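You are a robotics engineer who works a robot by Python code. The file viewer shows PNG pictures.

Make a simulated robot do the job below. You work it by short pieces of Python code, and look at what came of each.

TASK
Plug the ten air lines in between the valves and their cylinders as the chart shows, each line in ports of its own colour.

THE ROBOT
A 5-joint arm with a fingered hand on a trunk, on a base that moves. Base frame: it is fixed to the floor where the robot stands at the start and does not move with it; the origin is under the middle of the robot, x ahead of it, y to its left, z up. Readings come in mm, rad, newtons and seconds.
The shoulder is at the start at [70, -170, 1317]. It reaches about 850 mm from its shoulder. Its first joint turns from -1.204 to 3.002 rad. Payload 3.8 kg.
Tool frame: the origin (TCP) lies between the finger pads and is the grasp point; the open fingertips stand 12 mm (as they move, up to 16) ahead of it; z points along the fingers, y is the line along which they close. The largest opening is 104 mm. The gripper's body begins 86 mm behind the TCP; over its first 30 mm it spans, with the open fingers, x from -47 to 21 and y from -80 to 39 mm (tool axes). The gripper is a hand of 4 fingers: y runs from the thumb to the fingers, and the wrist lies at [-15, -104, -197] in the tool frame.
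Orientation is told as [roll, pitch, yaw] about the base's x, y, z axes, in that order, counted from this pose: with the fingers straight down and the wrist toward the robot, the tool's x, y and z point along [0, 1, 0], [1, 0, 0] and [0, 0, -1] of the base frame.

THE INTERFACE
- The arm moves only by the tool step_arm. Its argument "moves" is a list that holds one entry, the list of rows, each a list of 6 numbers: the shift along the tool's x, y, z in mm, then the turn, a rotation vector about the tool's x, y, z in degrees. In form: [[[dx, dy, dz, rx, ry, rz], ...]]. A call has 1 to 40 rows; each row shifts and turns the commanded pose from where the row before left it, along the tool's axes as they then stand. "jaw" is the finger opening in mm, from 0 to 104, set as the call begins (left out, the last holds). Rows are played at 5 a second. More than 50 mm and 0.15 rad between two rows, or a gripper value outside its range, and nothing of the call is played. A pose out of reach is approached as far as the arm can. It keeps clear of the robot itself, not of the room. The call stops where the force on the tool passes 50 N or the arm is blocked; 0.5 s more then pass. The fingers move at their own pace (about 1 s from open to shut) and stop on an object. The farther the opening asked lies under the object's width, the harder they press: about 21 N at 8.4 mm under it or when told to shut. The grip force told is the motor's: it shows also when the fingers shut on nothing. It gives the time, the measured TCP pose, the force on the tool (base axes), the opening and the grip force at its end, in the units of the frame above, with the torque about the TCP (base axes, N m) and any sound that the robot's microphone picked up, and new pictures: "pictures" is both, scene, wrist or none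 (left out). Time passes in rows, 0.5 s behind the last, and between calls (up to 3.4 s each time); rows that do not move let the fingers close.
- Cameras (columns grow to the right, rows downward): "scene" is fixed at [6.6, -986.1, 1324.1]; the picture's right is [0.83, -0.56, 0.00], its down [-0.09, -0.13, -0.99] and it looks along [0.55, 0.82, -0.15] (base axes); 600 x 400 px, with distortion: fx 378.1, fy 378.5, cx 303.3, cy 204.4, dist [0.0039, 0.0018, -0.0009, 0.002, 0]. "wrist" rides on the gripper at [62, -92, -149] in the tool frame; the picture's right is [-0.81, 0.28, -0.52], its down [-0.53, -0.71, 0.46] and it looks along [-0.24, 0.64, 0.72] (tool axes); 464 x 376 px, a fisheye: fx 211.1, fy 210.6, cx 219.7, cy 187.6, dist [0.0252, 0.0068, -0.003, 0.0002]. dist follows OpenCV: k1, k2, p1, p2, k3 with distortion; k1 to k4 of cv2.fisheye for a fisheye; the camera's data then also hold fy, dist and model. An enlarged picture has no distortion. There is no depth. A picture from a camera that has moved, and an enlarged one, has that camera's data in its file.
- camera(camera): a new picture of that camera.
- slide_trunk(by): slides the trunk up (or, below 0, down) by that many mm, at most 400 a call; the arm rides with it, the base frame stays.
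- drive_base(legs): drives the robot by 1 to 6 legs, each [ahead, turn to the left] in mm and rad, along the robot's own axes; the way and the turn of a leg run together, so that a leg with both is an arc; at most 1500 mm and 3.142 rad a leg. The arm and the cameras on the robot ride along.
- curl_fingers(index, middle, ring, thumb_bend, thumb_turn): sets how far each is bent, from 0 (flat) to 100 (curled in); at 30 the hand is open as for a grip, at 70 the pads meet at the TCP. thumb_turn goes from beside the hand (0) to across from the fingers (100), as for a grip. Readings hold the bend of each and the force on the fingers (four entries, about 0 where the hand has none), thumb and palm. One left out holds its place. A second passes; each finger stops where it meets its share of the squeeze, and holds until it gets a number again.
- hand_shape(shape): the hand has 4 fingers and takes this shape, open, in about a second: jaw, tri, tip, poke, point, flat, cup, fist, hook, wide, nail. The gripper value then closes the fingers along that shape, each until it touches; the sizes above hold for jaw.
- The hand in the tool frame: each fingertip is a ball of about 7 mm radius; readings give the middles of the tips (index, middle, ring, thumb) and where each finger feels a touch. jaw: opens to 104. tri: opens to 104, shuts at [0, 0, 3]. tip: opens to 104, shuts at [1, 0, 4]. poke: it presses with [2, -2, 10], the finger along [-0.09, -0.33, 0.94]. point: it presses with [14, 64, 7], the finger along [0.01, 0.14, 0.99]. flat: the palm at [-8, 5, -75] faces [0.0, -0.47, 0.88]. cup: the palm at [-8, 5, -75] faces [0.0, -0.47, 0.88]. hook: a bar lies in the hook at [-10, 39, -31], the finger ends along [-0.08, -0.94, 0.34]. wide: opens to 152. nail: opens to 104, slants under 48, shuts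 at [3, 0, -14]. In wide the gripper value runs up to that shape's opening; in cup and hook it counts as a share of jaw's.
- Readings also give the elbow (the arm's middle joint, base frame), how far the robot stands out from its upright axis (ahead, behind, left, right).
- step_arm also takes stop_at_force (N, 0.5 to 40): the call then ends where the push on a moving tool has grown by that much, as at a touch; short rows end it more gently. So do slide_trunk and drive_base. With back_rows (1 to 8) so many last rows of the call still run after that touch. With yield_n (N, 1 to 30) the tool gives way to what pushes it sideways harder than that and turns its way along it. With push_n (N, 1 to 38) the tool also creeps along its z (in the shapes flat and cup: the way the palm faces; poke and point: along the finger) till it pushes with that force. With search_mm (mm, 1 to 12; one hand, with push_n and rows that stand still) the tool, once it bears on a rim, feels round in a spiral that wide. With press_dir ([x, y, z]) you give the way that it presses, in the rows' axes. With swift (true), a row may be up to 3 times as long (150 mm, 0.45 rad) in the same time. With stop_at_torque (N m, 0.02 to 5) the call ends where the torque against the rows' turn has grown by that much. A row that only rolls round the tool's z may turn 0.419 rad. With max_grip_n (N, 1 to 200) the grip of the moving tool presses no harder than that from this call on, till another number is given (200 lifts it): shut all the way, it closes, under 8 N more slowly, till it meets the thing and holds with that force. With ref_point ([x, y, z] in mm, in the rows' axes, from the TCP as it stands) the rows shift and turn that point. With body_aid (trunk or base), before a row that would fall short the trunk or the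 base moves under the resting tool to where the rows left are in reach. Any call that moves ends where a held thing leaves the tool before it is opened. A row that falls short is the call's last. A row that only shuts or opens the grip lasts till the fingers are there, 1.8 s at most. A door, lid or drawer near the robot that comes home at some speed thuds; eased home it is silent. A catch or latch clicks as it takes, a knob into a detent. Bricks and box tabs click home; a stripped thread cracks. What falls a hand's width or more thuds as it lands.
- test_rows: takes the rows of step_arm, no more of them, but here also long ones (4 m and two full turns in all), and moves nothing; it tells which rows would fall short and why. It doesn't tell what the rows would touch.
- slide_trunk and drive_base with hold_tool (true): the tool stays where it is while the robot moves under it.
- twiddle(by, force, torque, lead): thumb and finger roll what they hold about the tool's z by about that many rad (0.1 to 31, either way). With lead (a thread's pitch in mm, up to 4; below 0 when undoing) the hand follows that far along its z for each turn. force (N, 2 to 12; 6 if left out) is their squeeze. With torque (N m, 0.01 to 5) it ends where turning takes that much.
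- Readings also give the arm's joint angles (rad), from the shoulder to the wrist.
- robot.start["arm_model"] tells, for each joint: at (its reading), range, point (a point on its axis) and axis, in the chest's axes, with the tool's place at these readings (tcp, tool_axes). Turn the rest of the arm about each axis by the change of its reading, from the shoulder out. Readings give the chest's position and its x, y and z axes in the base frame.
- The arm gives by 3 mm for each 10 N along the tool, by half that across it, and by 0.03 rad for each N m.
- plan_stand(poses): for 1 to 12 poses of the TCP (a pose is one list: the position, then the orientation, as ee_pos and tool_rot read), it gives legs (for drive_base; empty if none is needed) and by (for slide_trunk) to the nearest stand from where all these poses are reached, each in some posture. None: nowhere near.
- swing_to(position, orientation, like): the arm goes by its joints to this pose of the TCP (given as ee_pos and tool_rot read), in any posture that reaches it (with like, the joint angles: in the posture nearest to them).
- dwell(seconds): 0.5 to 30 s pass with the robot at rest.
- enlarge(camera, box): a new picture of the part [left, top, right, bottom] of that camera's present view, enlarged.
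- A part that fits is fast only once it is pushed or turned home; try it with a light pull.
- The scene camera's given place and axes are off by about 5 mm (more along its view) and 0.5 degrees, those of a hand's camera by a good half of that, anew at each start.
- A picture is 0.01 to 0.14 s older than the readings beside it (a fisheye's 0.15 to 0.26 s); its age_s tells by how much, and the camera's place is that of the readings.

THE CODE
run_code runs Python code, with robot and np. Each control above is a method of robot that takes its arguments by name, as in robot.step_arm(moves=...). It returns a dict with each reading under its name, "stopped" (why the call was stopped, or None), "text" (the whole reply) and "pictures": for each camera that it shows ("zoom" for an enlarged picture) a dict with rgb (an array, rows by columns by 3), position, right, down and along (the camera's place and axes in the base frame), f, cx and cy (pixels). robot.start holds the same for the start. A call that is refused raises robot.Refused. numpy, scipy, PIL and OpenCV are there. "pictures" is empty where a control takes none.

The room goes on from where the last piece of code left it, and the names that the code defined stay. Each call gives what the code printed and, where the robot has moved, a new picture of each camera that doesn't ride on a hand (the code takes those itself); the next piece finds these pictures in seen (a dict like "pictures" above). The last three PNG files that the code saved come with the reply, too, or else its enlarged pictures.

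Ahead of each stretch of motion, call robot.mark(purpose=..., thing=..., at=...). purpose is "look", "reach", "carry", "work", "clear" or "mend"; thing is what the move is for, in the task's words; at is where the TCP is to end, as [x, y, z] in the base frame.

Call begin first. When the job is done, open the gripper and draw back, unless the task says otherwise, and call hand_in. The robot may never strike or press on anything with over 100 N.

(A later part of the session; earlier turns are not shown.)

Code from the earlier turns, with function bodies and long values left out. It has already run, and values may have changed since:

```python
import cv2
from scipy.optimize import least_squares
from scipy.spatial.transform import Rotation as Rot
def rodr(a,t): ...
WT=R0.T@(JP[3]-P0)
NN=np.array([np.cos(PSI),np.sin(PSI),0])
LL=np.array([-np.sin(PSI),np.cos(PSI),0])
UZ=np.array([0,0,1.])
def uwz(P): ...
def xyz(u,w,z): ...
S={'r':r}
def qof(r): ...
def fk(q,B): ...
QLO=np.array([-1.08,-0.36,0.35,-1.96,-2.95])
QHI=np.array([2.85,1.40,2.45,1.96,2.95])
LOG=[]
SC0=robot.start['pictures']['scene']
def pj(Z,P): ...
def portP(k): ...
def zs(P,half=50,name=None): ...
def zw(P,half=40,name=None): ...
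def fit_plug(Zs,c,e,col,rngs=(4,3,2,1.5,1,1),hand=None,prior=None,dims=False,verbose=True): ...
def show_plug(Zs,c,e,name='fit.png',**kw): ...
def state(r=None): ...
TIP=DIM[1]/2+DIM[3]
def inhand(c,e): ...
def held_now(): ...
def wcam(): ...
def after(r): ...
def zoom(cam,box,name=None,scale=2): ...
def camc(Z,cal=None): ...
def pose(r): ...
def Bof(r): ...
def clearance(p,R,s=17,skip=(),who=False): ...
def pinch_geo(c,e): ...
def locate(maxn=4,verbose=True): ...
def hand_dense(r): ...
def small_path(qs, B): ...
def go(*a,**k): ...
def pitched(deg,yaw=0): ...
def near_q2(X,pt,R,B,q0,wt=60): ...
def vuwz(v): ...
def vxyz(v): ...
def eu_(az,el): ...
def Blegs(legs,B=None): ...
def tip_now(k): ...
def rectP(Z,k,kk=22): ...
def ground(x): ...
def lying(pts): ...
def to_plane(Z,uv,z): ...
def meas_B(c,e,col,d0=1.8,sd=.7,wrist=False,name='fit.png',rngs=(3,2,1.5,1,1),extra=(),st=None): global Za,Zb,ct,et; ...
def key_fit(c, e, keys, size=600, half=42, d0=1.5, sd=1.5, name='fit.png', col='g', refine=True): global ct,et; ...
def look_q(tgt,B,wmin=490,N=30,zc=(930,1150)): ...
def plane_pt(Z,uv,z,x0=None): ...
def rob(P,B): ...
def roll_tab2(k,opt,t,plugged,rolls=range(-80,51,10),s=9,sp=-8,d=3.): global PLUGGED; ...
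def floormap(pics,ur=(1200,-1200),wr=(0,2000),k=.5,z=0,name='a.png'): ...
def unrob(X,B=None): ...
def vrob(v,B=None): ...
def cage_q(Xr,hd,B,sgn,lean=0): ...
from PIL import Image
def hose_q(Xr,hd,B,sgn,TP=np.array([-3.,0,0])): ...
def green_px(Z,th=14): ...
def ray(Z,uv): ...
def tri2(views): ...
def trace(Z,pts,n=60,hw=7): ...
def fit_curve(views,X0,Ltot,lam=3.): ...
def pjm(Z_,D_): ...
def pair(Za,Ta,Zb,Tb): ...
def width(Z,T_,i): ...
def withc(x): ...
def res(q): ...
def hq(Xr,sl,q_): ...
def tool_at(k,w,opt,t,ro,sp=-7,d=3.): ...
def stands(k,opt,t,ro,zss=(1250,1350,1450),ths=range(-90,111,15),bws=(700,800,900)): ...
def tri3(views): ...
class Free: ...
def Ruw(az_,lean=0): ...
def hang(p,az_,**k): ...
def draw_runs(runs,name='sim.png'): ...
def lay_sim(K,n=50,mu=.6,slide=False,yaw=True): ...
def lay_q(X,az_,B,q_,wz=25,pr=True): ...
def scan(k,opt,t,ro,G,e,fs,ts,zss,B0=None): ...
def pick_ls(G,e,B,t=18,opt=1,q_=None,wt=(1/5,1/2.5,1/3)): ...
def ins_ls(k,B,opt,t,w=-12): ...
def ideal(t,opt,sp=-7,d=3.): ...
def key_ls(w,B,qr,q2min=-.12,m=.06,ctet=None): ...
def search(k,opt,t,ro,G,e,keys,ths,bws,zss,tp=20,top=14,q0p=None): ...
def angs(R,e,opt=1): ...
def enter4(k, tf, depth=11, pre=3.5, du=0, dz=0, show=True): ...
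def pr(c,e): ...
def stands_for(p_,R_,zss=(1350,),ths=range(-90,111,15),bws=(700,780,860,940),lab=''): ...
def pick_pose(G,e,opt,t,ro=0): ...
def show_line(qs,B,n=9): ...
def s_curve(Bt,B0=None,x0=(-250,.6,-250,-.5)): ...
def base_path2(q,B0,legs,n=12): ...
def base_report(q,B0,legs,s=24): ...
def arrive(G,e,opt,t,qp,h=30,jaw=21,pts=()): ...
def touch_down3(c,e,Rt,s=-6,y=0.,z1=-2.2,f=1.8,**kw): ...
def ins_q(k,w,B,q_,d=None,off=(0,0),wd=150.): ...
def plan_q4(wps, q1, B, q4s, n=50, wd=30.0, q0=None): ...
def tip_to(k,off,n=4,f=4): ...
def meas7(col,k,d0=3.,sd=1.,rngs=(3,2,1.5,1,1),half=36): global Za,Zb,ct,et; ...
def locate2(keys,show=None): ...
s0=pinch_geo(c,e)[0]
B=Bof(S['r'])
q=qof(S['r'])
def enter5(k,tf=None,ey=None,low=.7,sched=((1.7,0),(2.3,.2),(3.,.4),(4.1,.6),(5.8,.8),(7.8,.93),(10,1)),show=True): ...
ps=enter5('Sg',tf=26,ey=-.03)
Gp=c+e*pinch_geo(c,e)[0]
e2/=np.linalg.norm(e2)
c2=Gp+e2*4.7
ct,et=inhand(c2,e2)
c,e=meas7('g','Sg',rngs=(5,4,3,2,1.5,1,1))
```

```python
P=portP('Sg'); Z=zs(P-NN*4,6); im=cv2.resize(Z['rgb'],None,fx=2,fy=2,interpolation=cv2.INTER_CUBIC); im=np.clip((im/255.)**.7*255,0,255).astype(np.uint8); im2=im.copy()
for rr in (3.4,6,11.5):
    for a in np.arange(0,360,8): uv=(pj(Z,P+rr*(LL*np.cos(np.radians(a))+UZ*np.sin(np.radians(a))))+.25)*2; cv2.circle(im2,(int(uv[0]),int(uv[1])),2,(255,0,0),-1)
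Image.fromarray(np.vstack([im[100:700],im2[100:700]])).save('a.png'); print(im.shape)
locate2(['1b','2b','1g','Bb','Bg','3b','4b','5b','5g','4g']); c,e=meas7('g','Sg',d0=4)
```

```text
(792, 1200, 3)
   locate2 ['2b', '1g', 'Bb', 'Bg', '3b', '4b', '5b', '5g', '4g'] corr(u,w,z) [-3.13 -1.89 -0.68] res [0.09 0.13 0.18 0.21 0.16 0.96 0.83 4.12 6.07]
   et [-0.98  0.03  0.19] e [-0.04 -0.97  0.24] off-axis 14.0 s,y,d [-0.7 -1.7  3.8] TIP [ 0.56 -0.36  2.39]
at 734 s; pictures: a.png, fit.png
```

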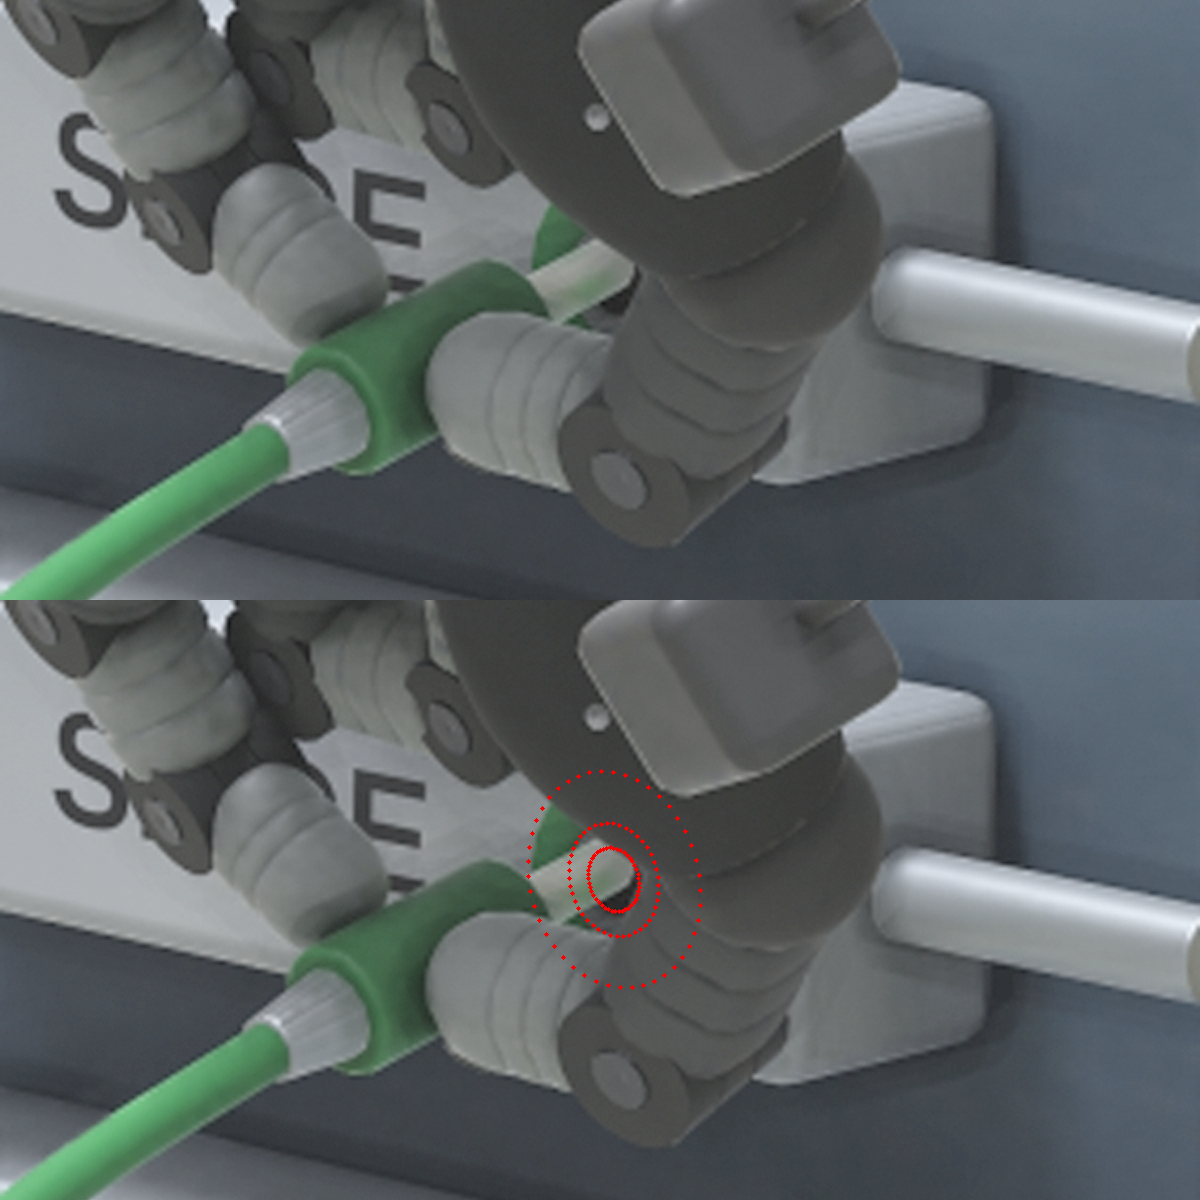

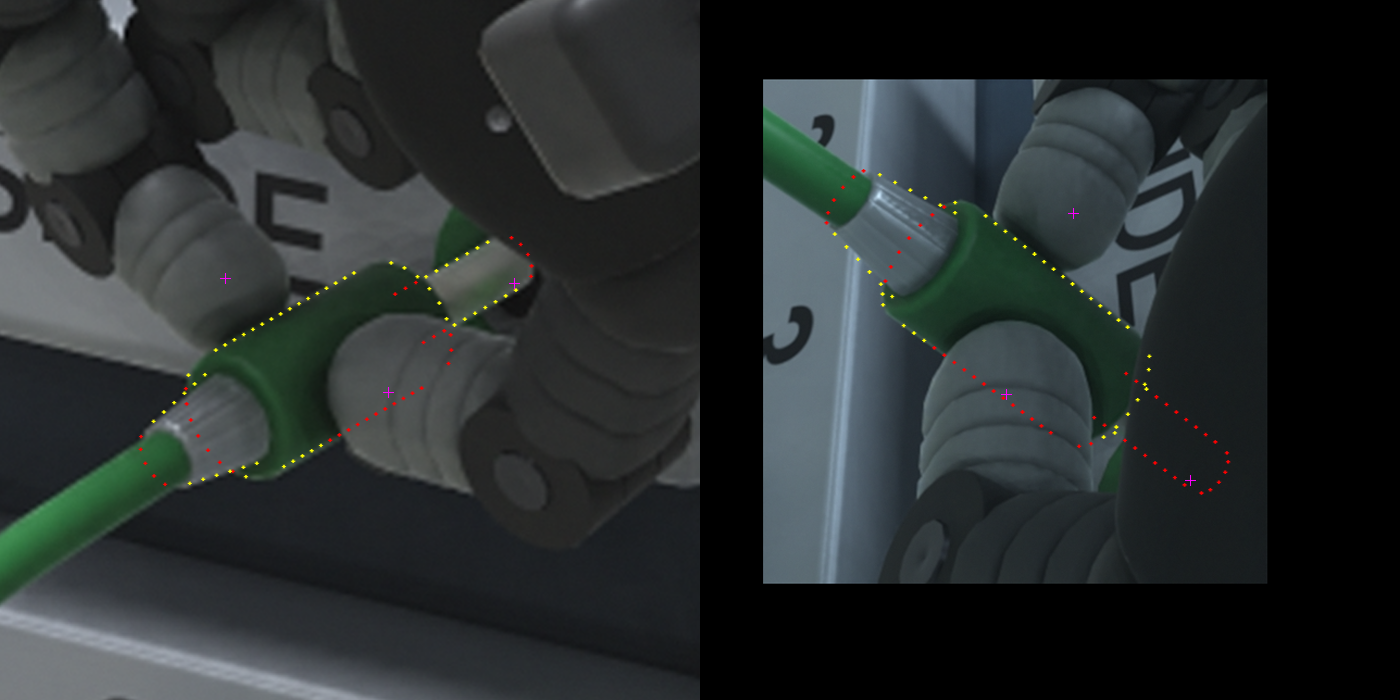

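```python
locate(); c,e=meas7('g','Sg',d0=4)
B=Bof(S['r']); R=pose(S['r'])[1]; q=qof(S['r']); tp=ct+et*TIP; P=portP('Sg'); T0=c+e*TIP; qs=[]
for X in (T0-NN*1.2-UZ*.6,P-NN*1.4-UZ*1.,P-NN*1.0-UZ*1.3,P-NN*1.0-UZ*1.3): q=near_q2(X,tp,R,B,q); qs.append(q)
r=go(small_path(qs,B),stop_at_force=4); state(); locate(); c,e=meas7('g','Sg',d0=4)
Z=zs(P-NN*4,6); im=cv2.resize(Z['rgb'],None,fx=2,fy=2,interpolation=cv2.INTER_CUBIC); Image.fromarray(np.clip((im/255.)**.7*255,0,255).astype(np.uint8)).save('a.png')
t_=tip_now('Sg')[0]
if abs(t_[0])<1.6 and -2.6<t_[2]<.6:
    ps=enter5('Sg',tf=28,ey=-.03,low=.9,sched=((1.5,0),(3,.1),(4.5,.4),(6,.7),(7.8,.9),(9.5,1))); r=go(ps[1:],stop_at_force=5); state(); locate()
    Z=zs(P-NN*4,6); im=cv2.resize(Z['rgb'],None,fx=2,fy=2,interpolation=cv2.INTER_CUBIC); Image.fromarray(np.clip((im/255.)**.7*255,0,255).astype(np.uint8)).save('z.png')
```

```text
locate ['2b', '1g', 'Bb'] corr(u,w,z) [-3.68 -1.05 -0.09] res 0.07 read- [0.8 0.2 0.4] fk- [ 0.2 -0.3  1.9]
   et [-0.98  0.02  0.19] e [-0.04 -0.97  0.24] off-axis 14.3 s,y,d [-1.1 -1.1  4.7] TIP [ 0.33 -0.29  2.52]
t 735.4 stop: None uwz [ -42.8    23.49 1033.16] F(u,w,z) [-0.08  0.21 -0.9 ] w 9.6 gf 7.4 q [-0.47  1.15  1.04  0.45  0.7 ] zs 1478.1 {}
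   err(u,w,z) [ 3.34 -0.21  0.32] deg [-0.28 -0.23  0.32] 4 rows
   tips [4.1, 10.8, -13.7] [1.6, -13.2, -15.1] ff [5.4, 0.0, 0.0, 0.1, 5.6, 0.1] bend [74.0, 100.0, 100.0, 50.0, 100.0] touch [[1.4, 5.8, -10.1], None, None, [-0.6, -6.9, -9.0]] T [0.01, 0.0, 0.04]
   locate ['1b', 'Bb', 'Bg'] corr(u,w,z) [-4.21  0.11  0.53] res 0.09 read- [-0.8  0.1  0.8] fk- [-0.   0.2  1.7]
   et [-1.    0.09  0.01] e [-0.04 -0.9   0.43] off-axis 25.5 s,y,d [ 0.7 -0.7  4.6] TIP [-0.57  3.3   5.53]
at 736 s; pictures: scene, fit.png, a.png
```

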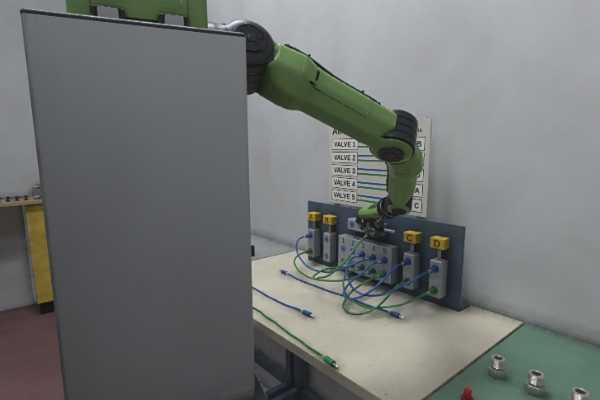

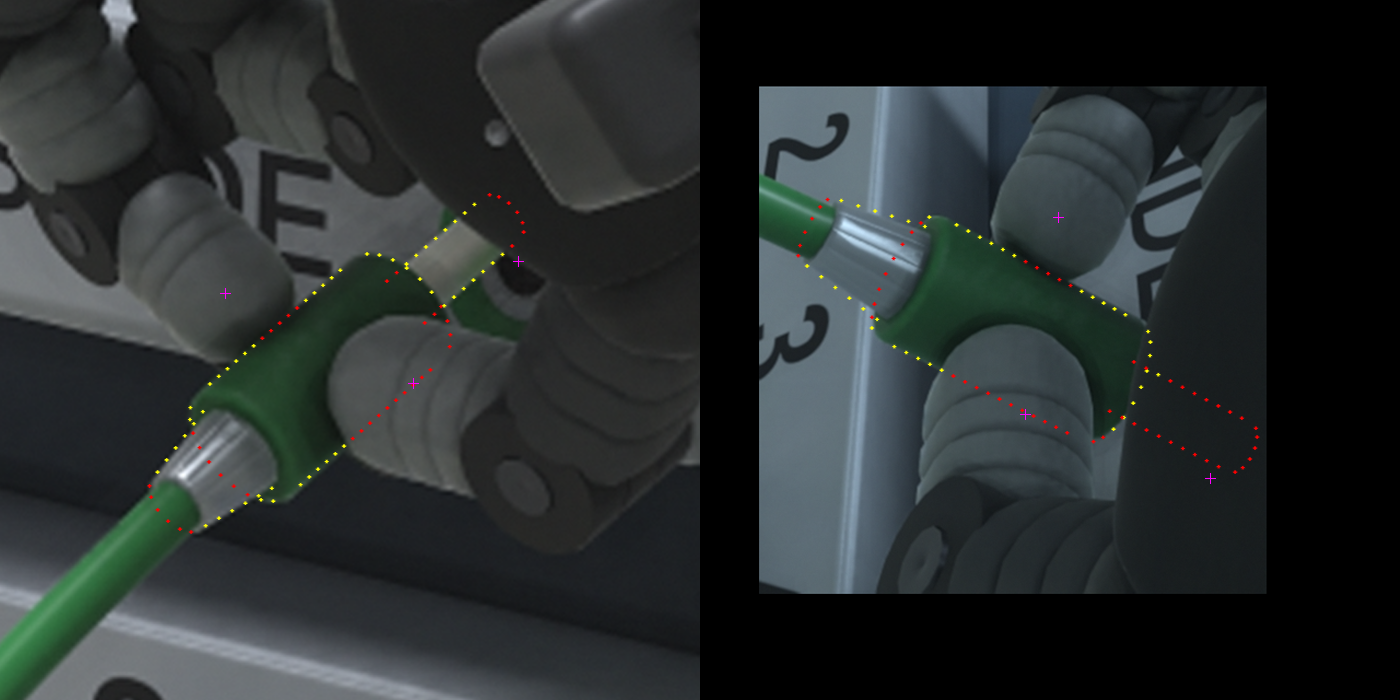

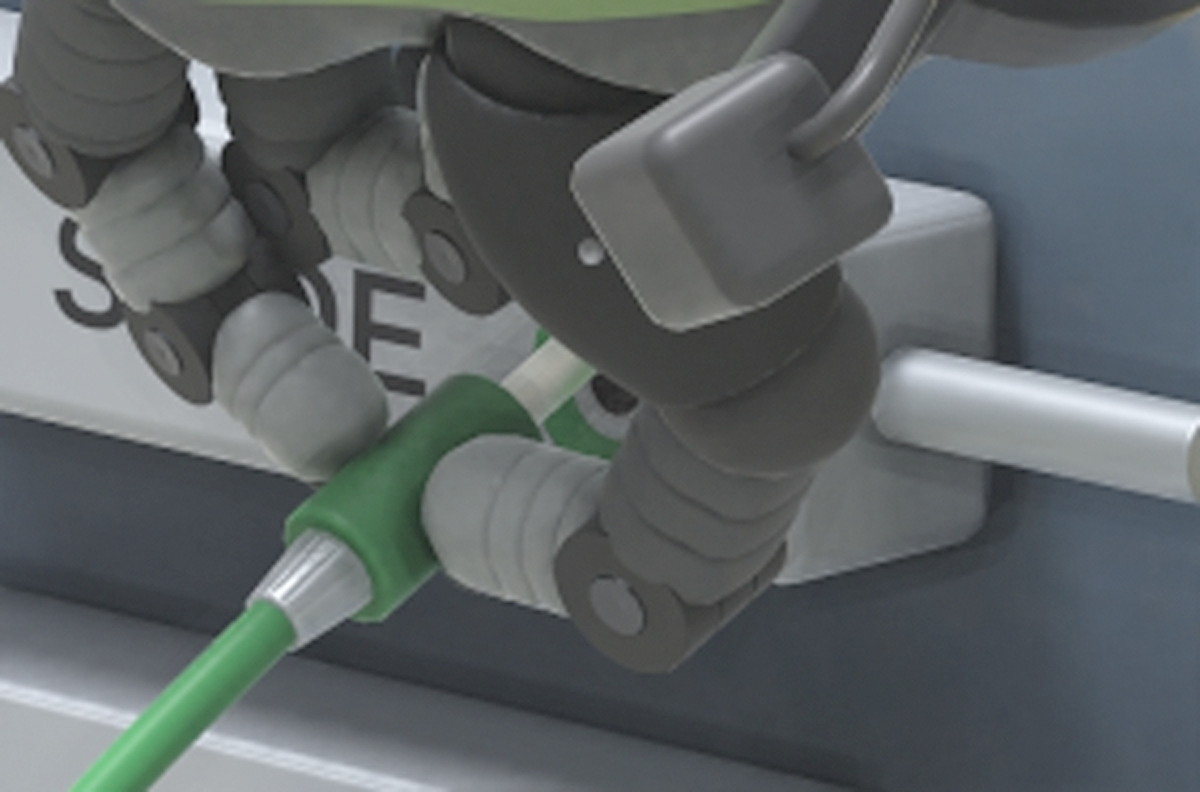

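```python
B=Bof(S['r']); q=qof(S['r']); oS=camc(SC0)[0]; Hd=hand_dense(S['r']); p0_,R0_=pose(S['r']); HL=(Hd[0]-p0_)@R0_
def vis(p_,R_):
    C=p_+HL@R_.T; o=[]
    for s_ in (13,18,23,28,31):
        X=p_+R_@(ct+et*s_); d=oS-X; d/=np.linalg.norm(d); t=np.clip((C-X)@d,0,None); o.append(round(float((np.linalg.norm(C-X-np.outer(t,d),axis=1)-Hd[1]).min()),1))
    return o
print('now',vis(p0_,R0_))
for dz_,f_,tn in ((0,0,0),(-20,0,0),(-40,0,0),(0,0,.04),(0,0,.08)):
  for pit in (8,2):
    B_=Blegs([(f_,tn)]); B_[3]+=dz_; qi=ins_q('Sg',3,B_,q,d=pitched(pit,0),wd=100.); p_,R_=fk(qi,B_); e_=R_@et; print(dz_,f_,tn,pit,np.round(vuwz(e_),2),round(np.degrees(np.arccos(e_@NN)),1),vis(p_,R_),np.round(clearance(p_,R_,9,skip=('Sg',))),'final',ins_ls('Sg',B_,-1,26)[1:])
```

```text
now [0.0, 2.7, 5.1, 1.3, -1.0]
   ins [-0.37  1.08  0.87  0.7   0.89] off 9.3 y [ 0.85 -0.11  0.51] z [ 0.47 -0.26 -0.84]
0 0 0 8 [-0.14 -0.97  0.21] 14.8 [-0.4, 2.1, 5.3, 3.9, 1.7] [ 12. 182.  72.] final [(17, [-0.5, 1.19, 1.08, 0.38, 0.74])]
   ins [-0.31  1.05  0.79  0.8   0.97] off 11.4 y [ 0.8  -0.17  0.58] z [ 0.55 -0.2  -0.81]
0 0 0 2 [-0.18 -0.98  0.11] 12.3 [-0.6, 1.9, 5.1, 4.1, 2.0] [ 11. 183.  74.] final [(17, [-0.5, 1.19, 1.08, 0.38, 0.74])]
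   ins [-0.44  1.16  0.92  0.69  0.97] off 6.4 y [ 0.88 -0.08  0.47] z [ 0.44 -0.22 -0.87]
-20 0 0 8 [-0.1  -0.98  0.19] 12.5 [-1.1, 1.0, 4.1, 6.7, 4.6] [  9. 182.  72.] final [(7, [-0.68, 1.39, 1.22, 0.21, 0.89])]
   ins [-0.37  1.11  0.83  0.8   1.03] off 8.7 y [ 0.82 -0.15  0.55] z [ 0.53 -0.16 -0.83]
-20 0 0 2 [-0.14 -0.99  0.1 ] 9.7 [-1.1, 1.0, 4.0, 6.6, 4.9] [  9. 183.  74.] final [(7, [-0.68, 1.39, 1.22, 0.21, 0.89])]
   ins [-0.53  1.27  0.98  0.66  1.06] off 3.4 y [ 0.92 -0.07  0.39] z [ 0.37 -0.19 -0.91]
-40 0 0 8 [-0.05 -0.98  0.17] 10.4 [-2.3, -0.5, 2.3, 5.2, 4.9] [  6. 185.  74.] final []
   ins [-0.44  1.2   0.88  0.8   1.1 ] off 6.0 y [ 0.86 -0.12  0.5 ] z [ 0.49 -0.13 -0.86]
-40 0 0 2 [-0.09 -0.99  0.08] 7.1 [-2.0, -0.2, 2.6, 5.7, 5.8] [  6. 184.  74.] final []
   ins [-0.45  1.13  0.86  0.7   0.95] off 6.7 y [ 0.89 -0.09  0.44] z [ 0.41 -0.23 -0.88]
0 0 0.04 8 [-0.1  -0.97  0.2 ] 12.9 [-1.5, 0.8, 3.9, 5.5, 3.8] [ 10. 184.  73.] final [(7, [-0.67, 1.32, 1.16, 0.24, 0.85])]
   ins [-0.39  1.1   0.79  0.79  1.02] off 9.1 y [ 0.85 -0.15  0.51] z [ 0.48 -0.17 -0.86]
0 0 0.04 2 [-0.14 -0.98  0.11] 10.2 [-1.6, 0.6, 3.7, 5.1, 3.6] [ 10. 185.  75.] final [(7, [-0.67, 1.32, 1.16, 0.24, 0.85])]
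   ins [-0.53  1.17  0.85  0.7   1.  ] off 4.3 y [ 0.93 -0.08  0.37] z [ 0.35 -0.2  -0.92]
0 0 0.08 8 [-0.06 -0.98  0.18] 11.2 [-2.5, -0.6, 2.4, 4.9, 3.3] [  7. 185.  75.] final []
   ins [-0.47  1.14  0.78  0.79  1.06] off 7.0 y [ 0.89 -0.14  0.43] z [ 0.42 -0.14 -0.9 ]
0 0 0.08 2 [-0.1  -0.99  0.1 ] 8.3 [-2.7, -0.7, 2.3, 4.4, 2.8] [  8. 187.  77.] final []
at 736 s; pictures: none, as the robot has not moved
```

```python
qi=ins_q('Sg',4.5,B,q,d=pitched(2,0),off=(.8,-.8),wd=100.); qs=[q+(qi-q)*f_ for f_ in (.2,.45,.72,.92,1)]
tp=ct+et*TIP; P=portP('Sg'); Xa=fk(q,B)[0]+fk(q,B)[1]@tp; Xb=fk(qi,B)[0]+fk(qi,B)[1]@tp; dp=pose(S['r'])[0]-fk(q,B)[0]; Xb=Xb-dp
qs=[near_q2(Xa+(Xb-Xa)*f_-NN*2.5*np.sin(np.pi*f_),tp,fk(q_,B)[1],B,q_) for q_,f_ in zip(qs,(.2,.45,.72,.92,1))]
ps=small_path(qs,B); print([np.round(clearance(*p_,9,skip=('Sg',))[0]) for p_ in ps],uwz(ps[-1][0]+ps[-1][1]@tp))
r=go(ps,stop_at_force=4); state(); locate(); c,e=meas7('g','Sg',d0=4.5,rngs=(4,3,2,1.5,1,1))
def mouth_s(k,name='a.png'):
    P=portP(k); Z=zs(P-NN*4,6); im=cv2.resize(Z['rgb'],None,fx=2,fy=2,interpolation=cv2.INTER_CUBIC); im=np.clip((im/255.)**.7*255,0,255).astype(np.uint8)
    for a in np.arange(0,360,20): uv=(pj(Z,P+3.4*(LL*np.cos(np.radians(a))+UZ*np.sin(np.radians(a))))+.25)*2; cv2.circle(im,(int(uv[0]),int(uv[1])),1,(255,0,0),-1)
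    Image.fromarray(im).save(name)
mouth_s('Sg')
```

```text
ins [-0.31  1.04  0.79  0.8   0.97] off 11.3 y [ 0.8  -0.17  0.58] z [ 0.55 -0.2  -0.81]
[np.float64(12.0), np.float64(13.0), np.float64(13.0), np.float64(13.0), np.float64(12.0)] [ -53.78   12.37 1052.52]
t 737.9 stop: None uwz [ -37.87   35.82 1042.73] F(u,w,z) [ 0.51 -0.86  0.3 ] w 9.5 gf 7.2 q [-0.31  1.04  0.78  0.81  0.97] zs 1475.9 {}
   err(u,w,z) [ 4.39 -0.81  0.18] deg [ 0.27 -0.3  -0.  ] 5 rows
   tips [3.3, 11.3, -13.9] [3.6, -12.8, -15.1] ff [4.9, 0.1, 0.0, 0.1, 5.2, 0.0] bend [74.0, 100.0, 100.0, 50.0, 100.0] touch [[2.8, 6.0, -11.1], None, None, [2.0, -6.9, -9.6]] T [-0.04, -0.01, 0.05]
   locate ['2b', '1b', '1g', 'Bg'] corr(u,w,z) [-4.03  0.52  0.26] res 0.27 read- [1.4 1.6 0.5] fk- [2.2 2.2 0.7]
   et [-0.97 -0.09 -0.21] e [-0.43 -0.88  0.18] off-axis 28.2 s,y,d [ 9.1 -2.7  4.7] TIP [-6.78 22.73  4.9 ]
at 741 s; pictures: scene, fit.png, a.png
```

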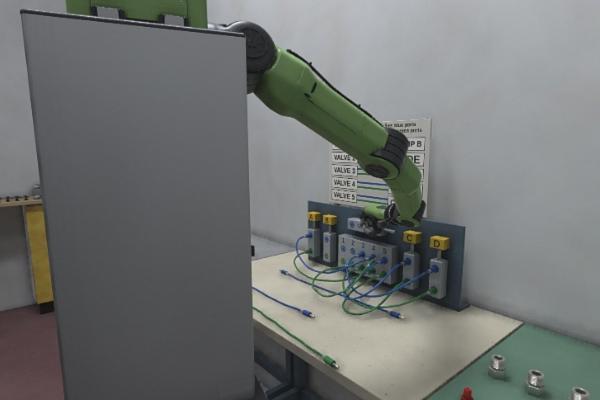

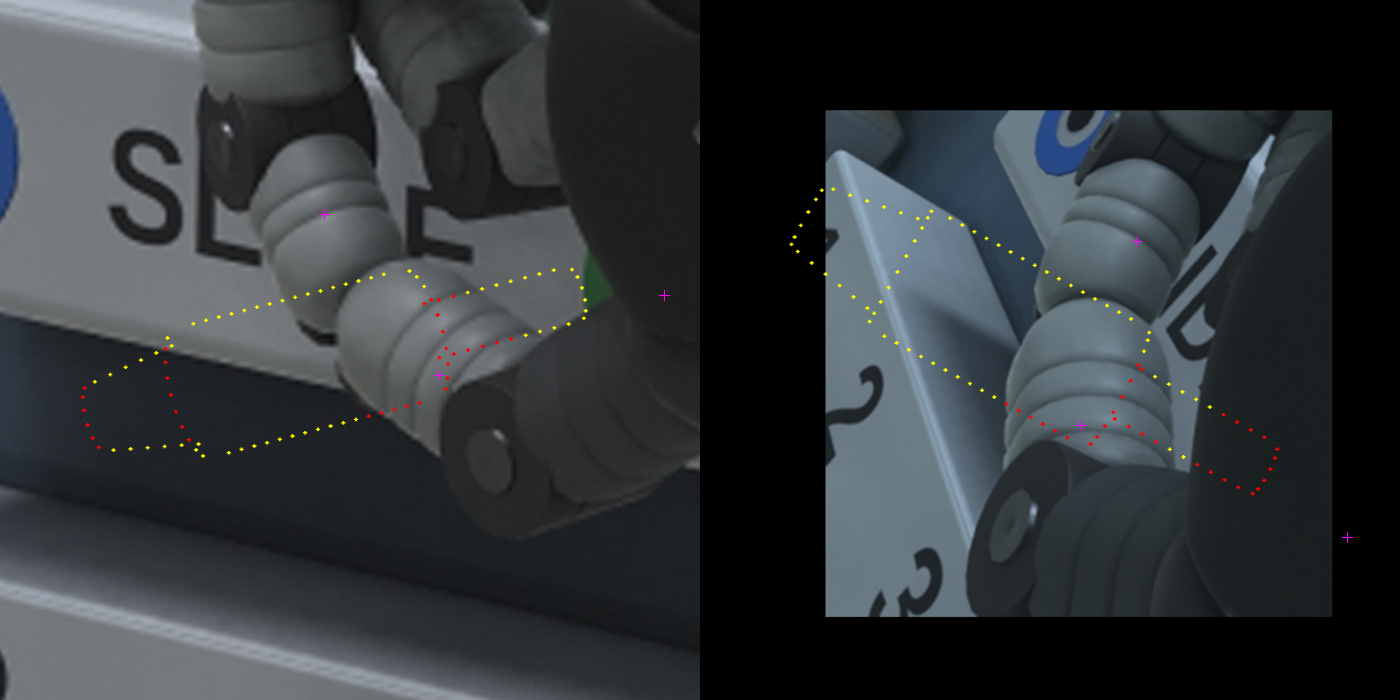

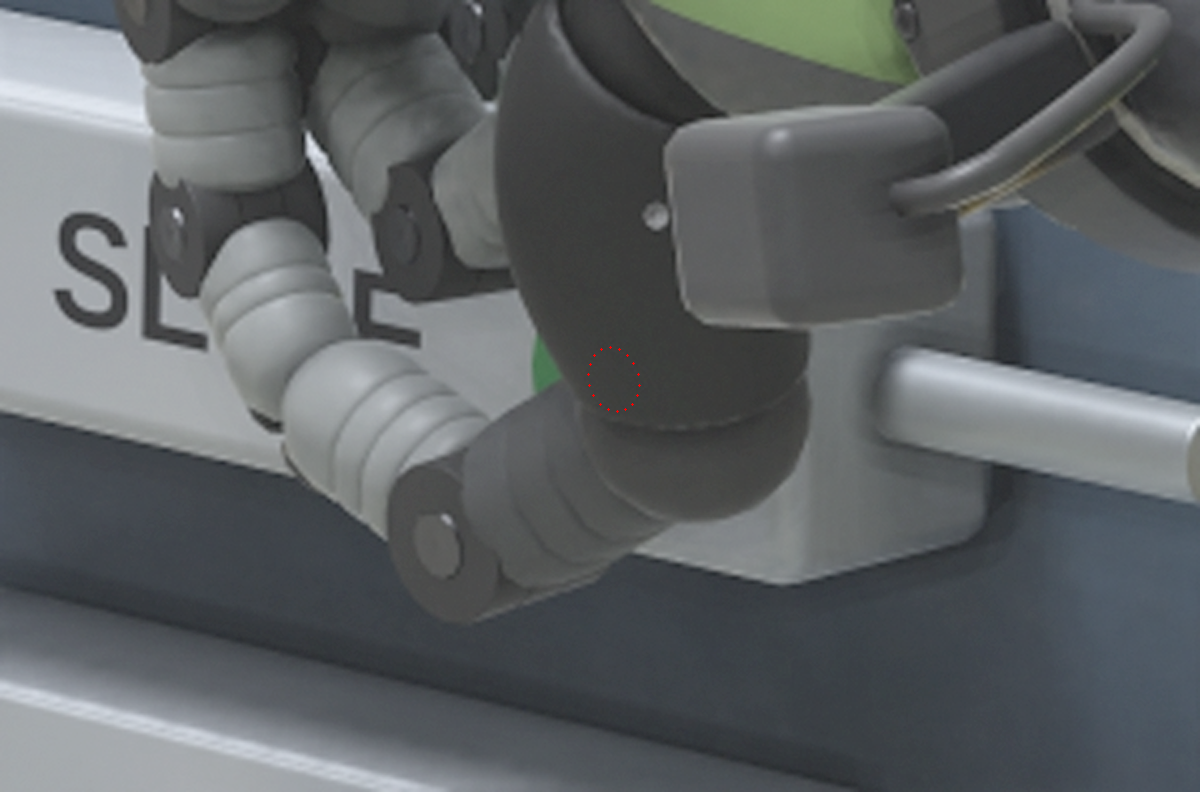

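```python
r=after(robot.dwell(seconds=.5)); locate()
Image.fromarray(S['r']['W']['rgb']).resize((928,752)).save('w.png'); Zh=zs(xyz(-20,130,920),85,'z.png')
```

```text
t 741.8 stop: None uwz [ -37.45   35.95 1042.38] F(u,w,z) [-0.33 -0.27  0.  ] w 0.0 gf 15.9 q [-0.31  1.04  0.79  0.8   0.96] zs 1475.9 {}
   B [138.726, -364.552, 1.383, 1474.883]
   locate ['2b', '1b', '1g', 'Bb'] corr(u,w,z) [-4.15  0.34  0.56] res 0.21 read- [1.2 1.8 0.2] fk- [1.9 2.8 0.8]
at 742 s; pictures: scene, w.png, z.png
```

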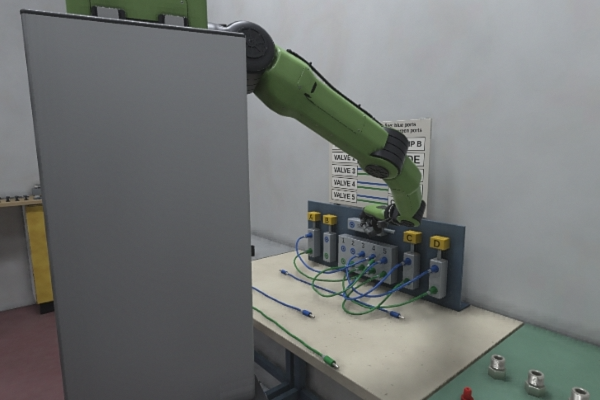

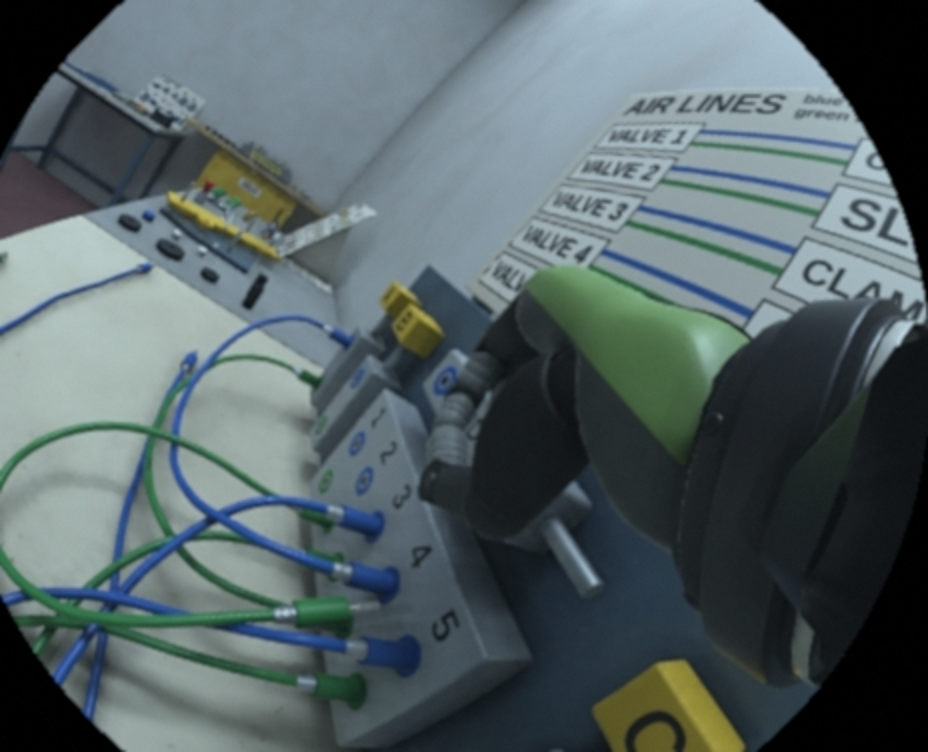

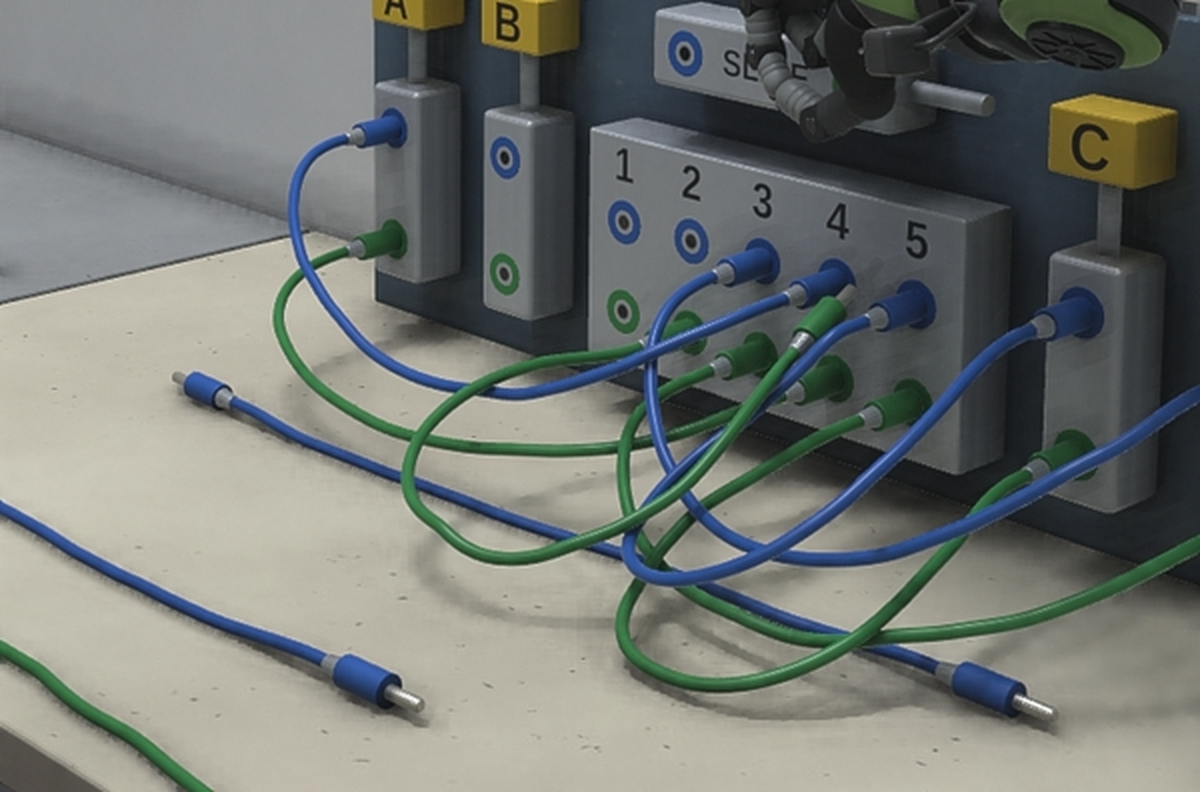

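```python
for i,r_ in enumerate(LOG):
    if r_.get('shape')=='nail' and 3<r_['gripper_width']<12 and (i<215 or i>230) and i not in range(186,196):
        ft=np.array(r_['fingertips'])[[0,3]]; T=r_.get('touch'); 
        try: tt=np.round(np.array([T[0],T[3]])-ft,1).tolist()
        except Exception: tt=T
        print(i,r_['clock'],'w',r_['gripper_width'],'gf',r_['grasp_force'],'ff',[r_['finger forces'][j] for j in (0,4)],'touch-tip',tt,'z',round(uwz(pose(r_)[0])[2]),'mF',round(float(np.linalg.norm(r_['contact_force'])),1))
```

```text
151 329.0 w 9.5 gf 16.4 ff [15.4, 13.3] touch-tip [[-0.8, -4.9, 3.8], [-2.2, 5.5, 4.7]] z 849 mF 2.2
152 332.2 w 8.2 gf 7.8 ff [6.6, 6.8] touch-tip [[0.0, -5.8, 0.6], [-1.4, 6.9, 3.9]] z 932 mF 0.2
153 334.9 w 8.4 gf 10.0 ff [8.8, 8.8] touch-tip [[-1.7, -5.2, 1.2], [-2.0, 5.9, 3.7]] z 965 mF 0.7
154 336.8 w 8.3 gf 17.8 ff [14.3, 15.2] touch-tip [[-1.9, -4.7, 3.6], [-3.2, 6.0, 5.9]] z 968 mF 1.0
155 338.4 w 9.5 gf 21.3 ff [19.6, 24.0] touch-tip [[-2.9, -4.7, 4.4], [-1.7, 5.0, 4.0]] z 966 mF 16.1
156 339.3 w 9.6 gf 21.0 ff [20.2, 23.5] touch-tip [[-3.2, -5.4, 4.1], [-0.7, 5.2, 2.7]] z 966 mF 16.4
157 340.4 w 7.6 gf 20.5 ff [14.6, 14.7] touch-tip [[-2.3, -5.2, 3.1], [-2.4, 4.9, 2.5]] z 969 mF 6.9
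162 353.8 w 8.6 gf 16.2 ff [13.0, 13.0] touch-tip [[-0.1, -4.9, -1.4], [-1.1, 5.6, 0.5]] z 841 mF 0.2
163 359.9 w 8.2 gf 18.1 ff [15.2, 15.3] touch-tip [[-0.4, -3.9, -0.3], [-1.0, 4.8, 1.3]] z 1369 mF 0.6
164 361.5 w 8.2 gf 18.0 ff [15.1, 15.2] touch-tip [[-1.5, -4.0, 0.3], [-0.9, 5.0, 1.1]] z 1419 mF 0.8
165 383.5 w 8.1 gf 17.9 ff [14.8, 14.8] touch-tip [[-0.2, -3.7, -1.2], [-0.8, 4.8, 1.0]] z 932 mF 0.9
166 385.4 w 8.1 gf 18.0 ff [14.8, 15.1] touch-tip [[-1.7, -3.7, -1.6], [-1.2, 5.4, 0.9]] z 938 mF 2.7
167 387.0 w 8.2 gf 17.9 ff [15.2, 15.0] touch-tip [[-0.8, -3.3, 0.0], [-0.7, 5.4, 0.6]] z 937 mF 1.1
168 389.0 w 9.1 gf 20.4 ff [19.6, 19.6] touch-tip [[0.5, -2.9, 0.0], [-0.4, 5.1, 0.3]] z 936 mF 15.6
169 389.8 w 8.3 gf 20.8 ff [18.3, 17.8] touch-tip [[-0.4, -4.1, 0.5], [-0.6, 5.0, 0.3]] z 940 mF 8.7
175 404.1 w 8.7 gf 15.9 ff [12.9, 12.9] touch-tip [[0.5, -4.1, -0.2], [0.7, 5.2, -0.6]] z 842 mF 0.8
176 408.4 w 8.0 gf 19.4 ff [16.7, 16.5] touch-tip [[-1.1, -4.4, 0.1], [0.3, 4.6, -0.1]] z 957 mF 0.8
177 411.0 w 8.0 gf 18.7 ff [16.7, 16.4] touch-tip [[-1.2, -3.6, 0.6], [0.9, 5.3, 0.3]] z 957 mF 1.4
178 412.7 w 8.3 gf 21.5 ff [19.5, 18.7] touch-tip [[-0.7, -4.0, 0.8], [0.1, 5.1, 0.2]] z 957 mF 18.3
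179 413.8 w 7.7 gf 21.4 ff [17.2, 17.3] touch-tip [[0.0, -3.6, -0.2], [-0.3, 4.5, 0.2]] z 958 mF 7.6
183 423.6 w 9.3 gf 15.9 ff [13.2, 13.3] touch-tip [[0.3, -4.5, -1.2], [-0.2, 5.7, 1.1]] z 843 mF 0.9
184 428.9 w 8.3 gf 19.5 ff [15.4, 15.2] touch-tip [[-0.9, -2.9, 0.4], [0.0, 4.2, 1.4]] z 1280 mF 0.5
185 436.9 w 7.9 gf 18.9 ff [14.5, 14.9] touch-tip [[-0.2, -4.1, -0.4], [0.6, 5.9, 0.0]] z 951 mF 1.5
206 477.9 w 9.6 gf 7.5 ff [5.5, 5.5] touch-tip [[-0.1, -4.9, 0.1], [0.3, 5.5, -0.4]] z 842 mF 0.6
207 480.5 w 9.1 gf 8.9 ff [7.4, 7.4] touch-tip [[-0.7, -5.3, -0.5], [-0.7, 5.0, 0.8]] z 999 mF 0.6
208 482.4 w 9.0 gf 8.7 ff [7.1, 7.8] touch-tip [[0.0, -5.3, -1.0], [-0.2, 4.8, 0.9]] z 1001 mF 1.5
209 491.9 w 7.6 gf 8.7 ff [7.8, 7.5] touch-tip [[-0.4, -3.9, 1.3], [-0.4, 6.2, 1.6]] z 934 mF 0.7
210 494.2 w 7.8 gf 15.3 ff [13.4, 13.9] touch-tip [[-1.9, -4.2, 2.2], [-0.8, 4.2, 2.1]] z 942 mF 2.3
211 495.7 w 6.7 gf 21.1 ff [20.4, 18.3] touch-tip [[-1.8, -3.8, 2.3], [-1.9, 3.2, 2.3]] z 941 mF 16.0
212 496.8 w 6.1 gf 20.3 ff [15.2, 16.4] touch-tip [[-0.3, -3.6, 3.2], [0.4, 6.3, 3.4]] z 943 mF 4.6
234 536.2 w 9.4 gf 12.3 ff [9.0, 7.3] touch-tip [[0.0, -4.7, 3.4], [-2.3, 5.8, 4.4]] z 851 mF 2.7
235 537.5 w 9.1 gf 7.0 ff [9.9, 8.7] touch-tip [[-0.7, -4.8, 3.5], [-1.7, 6.6, 5.1]] z 851 mF 2.4
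241 547.6 w 10.2 gf 6.7 ff [5.8, 6.3] touch-tip [[-0.2, -5.0, 2.1], [-1.0, 5.3, 5.3]] z 850 mF 1.0
243 550.9 w 10.2 gf 17.0 ff [13.7, 16.3] touch-tip [[-2.7, -5.1, 4.2], [0.1, 5.3, 5.3]] z 849 mF 2.5
244 553.2 w 8.0 gf 8.4 ff [7.8, 7.6] touch-tip [[1.0, -4.1, 0.0], [-0.5, 4.8, 2.2]] z 994 mF 1.4
245 555.2 w 8.0 gf 8.4 ff [8.2, 7.8] touch-tip [[1.3, -4.4, 0.1], [0.5, 6.5, 1.9]] z 993 mF 0.9
270 657.8 w 10.1 gf 7.1 ff [6.1, 6.0] touch-tip [[0.7, -4.4, -0.3], [0.1, 5.0, 0.4]] z 842 mF 1.1
272 660.7 w 9.9 gf 6.9 ff [5.7, 5.5] touch-tip [[0.7, -4.4, 0.6], [-0.8, 5.0, 0.8]] z 842 mF 1.2
273 666.3 w 8.6 gf 7.6 ff [6.8, 6.9] touch-tip [[0.0, -5.8, -0.1], [-0.2, 4.1, 0.0]] z 942 mF 0.3
274 669.2 w 8.6 gf 7.1 ff [6.9, 6.9] touch-tip [[-0.2, -5.1, -0.5], [0.6, 5.9, 0.2]] z 892 mF 0.6
275 672.0 w 9.1 gf 7.6 ff [7.0, 7.1] touch-tip [[0.0, -4.8, -0.5], [0.4, 5.0, 0.8]] z 891 mF 0.2
276 676.2 w 8.3 gf 13.2 ff [11.5, 10.0] touch-tip [[-0.7, -3.1, -1.6], [-0.2, 5.4, 0.2]] z 894 mF 1.5
277 677.8 w 9.0 gf 20.9 ff [22.0, 23.0] touch-tip [[0.7, -3.9, 0.1], [0.1, 4.1, 1.0]] z 894 mF 19.7
278 679.0 w 9.1 gf 20.6 ff [23.9, 21.3] touch-tip [[0.1, -3.7, 0.7], [-0.3, 5.4, 0.3]] z 894 mF 19.4
279 680.5 w 9.0 gf 21.3 ff [25.8, 18.6] touch-tip [[-0.2, -4.5, 1.5], [0.2, 4.7, 0.5]] z 893 mF 17.4
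280 681.5 w 7.8 gf 20.7 ff [20.9, 17.7] touch-tip [[0.0, -4.7, 0.6], [-0.7, 5.7, 0.7]] z 893 mF 7.4
287 704.8 w 11.3 gf 7.4 ff [7.8, 6.1] touch-tip [[0.7, -3.7, 1.6], [0.0, 6.5, 1.9]] z 846 mF 1.6
289 708.0 w 10.7 gf 7.8 ff [6.3, 5.3] touch-tip [[-0.3, -3.8, 3.4], [0.3, 6.5, 1.5]] z 846 mF 0.7
290 714.5 w 9.0 gf 7.3 ff [6.4, 6.7] touch-tip [[-0.9, -5.9, 1.8], [0.6, 4.0, 0.6]] z 1037 mF 1.1
291 720.9 w 9.4 gf 7.4 ff [5.2, 5.8] touch-tip [[-1.0, -4.9, 2.1], [0.2, 6.1, 2.0]] z 1021 mF 1.1
292 723.7 w 9.0 gf 13.5 ff [10.1, 11.4] touch-tip [[-2.4, -5.5, 3.8], [-3.6, 5.1, 5.7]] z 1037 mF 1.0
293 735.4 w 9.6 gf 7.4 ff [5.4, 5.6] touch-tip [[-2.7, -5.0, 3.6], [-2.2, 6.3, 6.1]] z 1034 mF 0.9
294 737.9 w 9.5 gf 7.2 ff [4.9, 5.2] touch-tip [[-0.5, -5.3, 2.8], [-1.6, 5.9, 5.5]] z 1043 mF 1.0
at 742 s; pictures: none, as the robot has not moved
```

```python
Wc=wcam(); cA,e1=tri3([(Zh,np.array((822,317))/2),(Wc,np.array((322,611))/2)]); cT,e2=tri3([(Zh,np.array((850,287))/2),(Wc,np.array((378,606))/2)]); print(uwz(cA),e1,uwz(cT),e2)
e=(cT-cA)/np.linalg.norm(cT-cA); Za=zs(cA,20); Zb=zw(cA,36); hd=hand_dense(S['r'])
c,e=fit_plug([Za,Zb],cA,e,'g',hand=hd,rngs=(3,2,1.5,1,1)); show_plug([Za,Zb],c,e,name='fit.png',size=700,hand=hd,half_mm=50); cF,eF=c.copy(),e.copy(); print(uwz(c+e*TIP))
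```

```text
[-75.25  45.73 952.94] 0.379658491317165 [-67.8   16.17 959.07] 0.30987824805851116
  fit c [ 832.87 -143.16  948.5 ] uwz [-72.62  43.67 948.5 ] e(u,w,z) [0.162, -0.936, 0.314] n [58, 71] med 0.1 sd [0.16 0.18 0.17 0.25 0.37]
[-67.64  14.95 958.13]
at 742 s; pictures: fit.png
```

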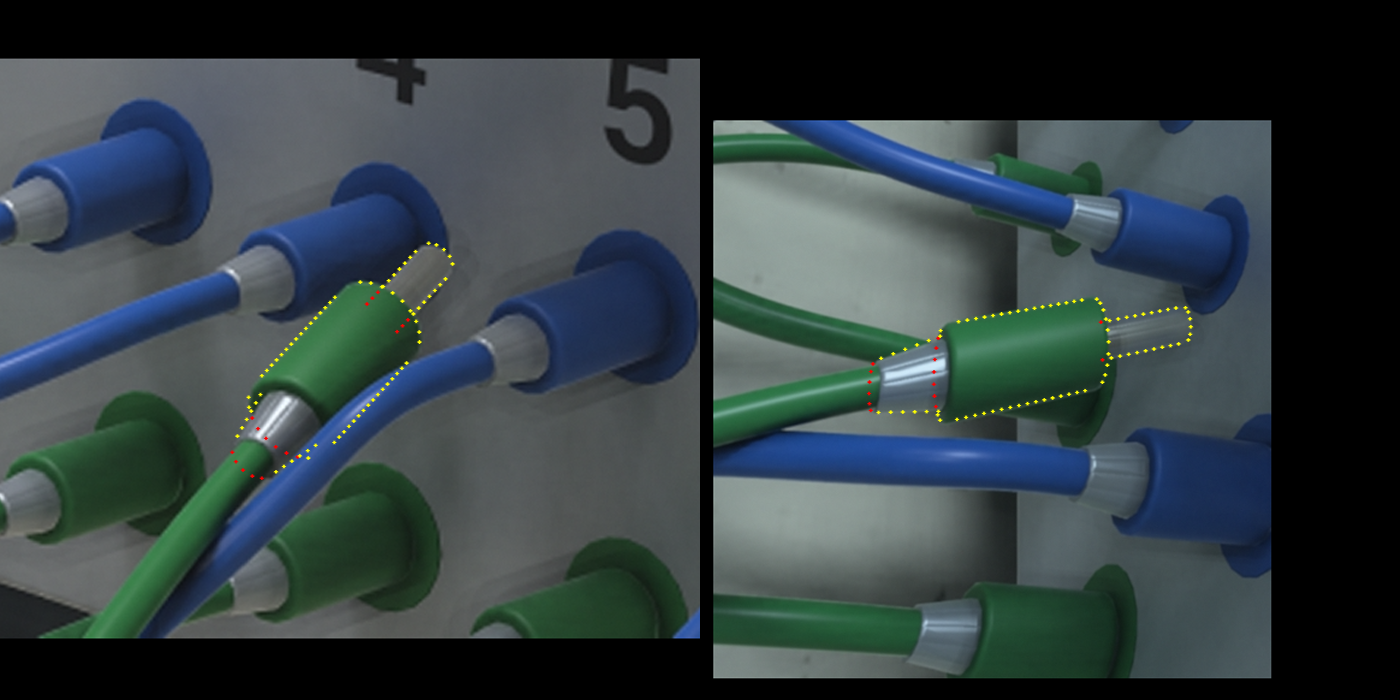

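```python
Zw1=zoom('wrist',[0,195,150,345],'w.png'); Zs1=zs(xyz(-40,160,905),42,'z.png')
```

```text
at 742 s; pictures: w.png, z.png
```

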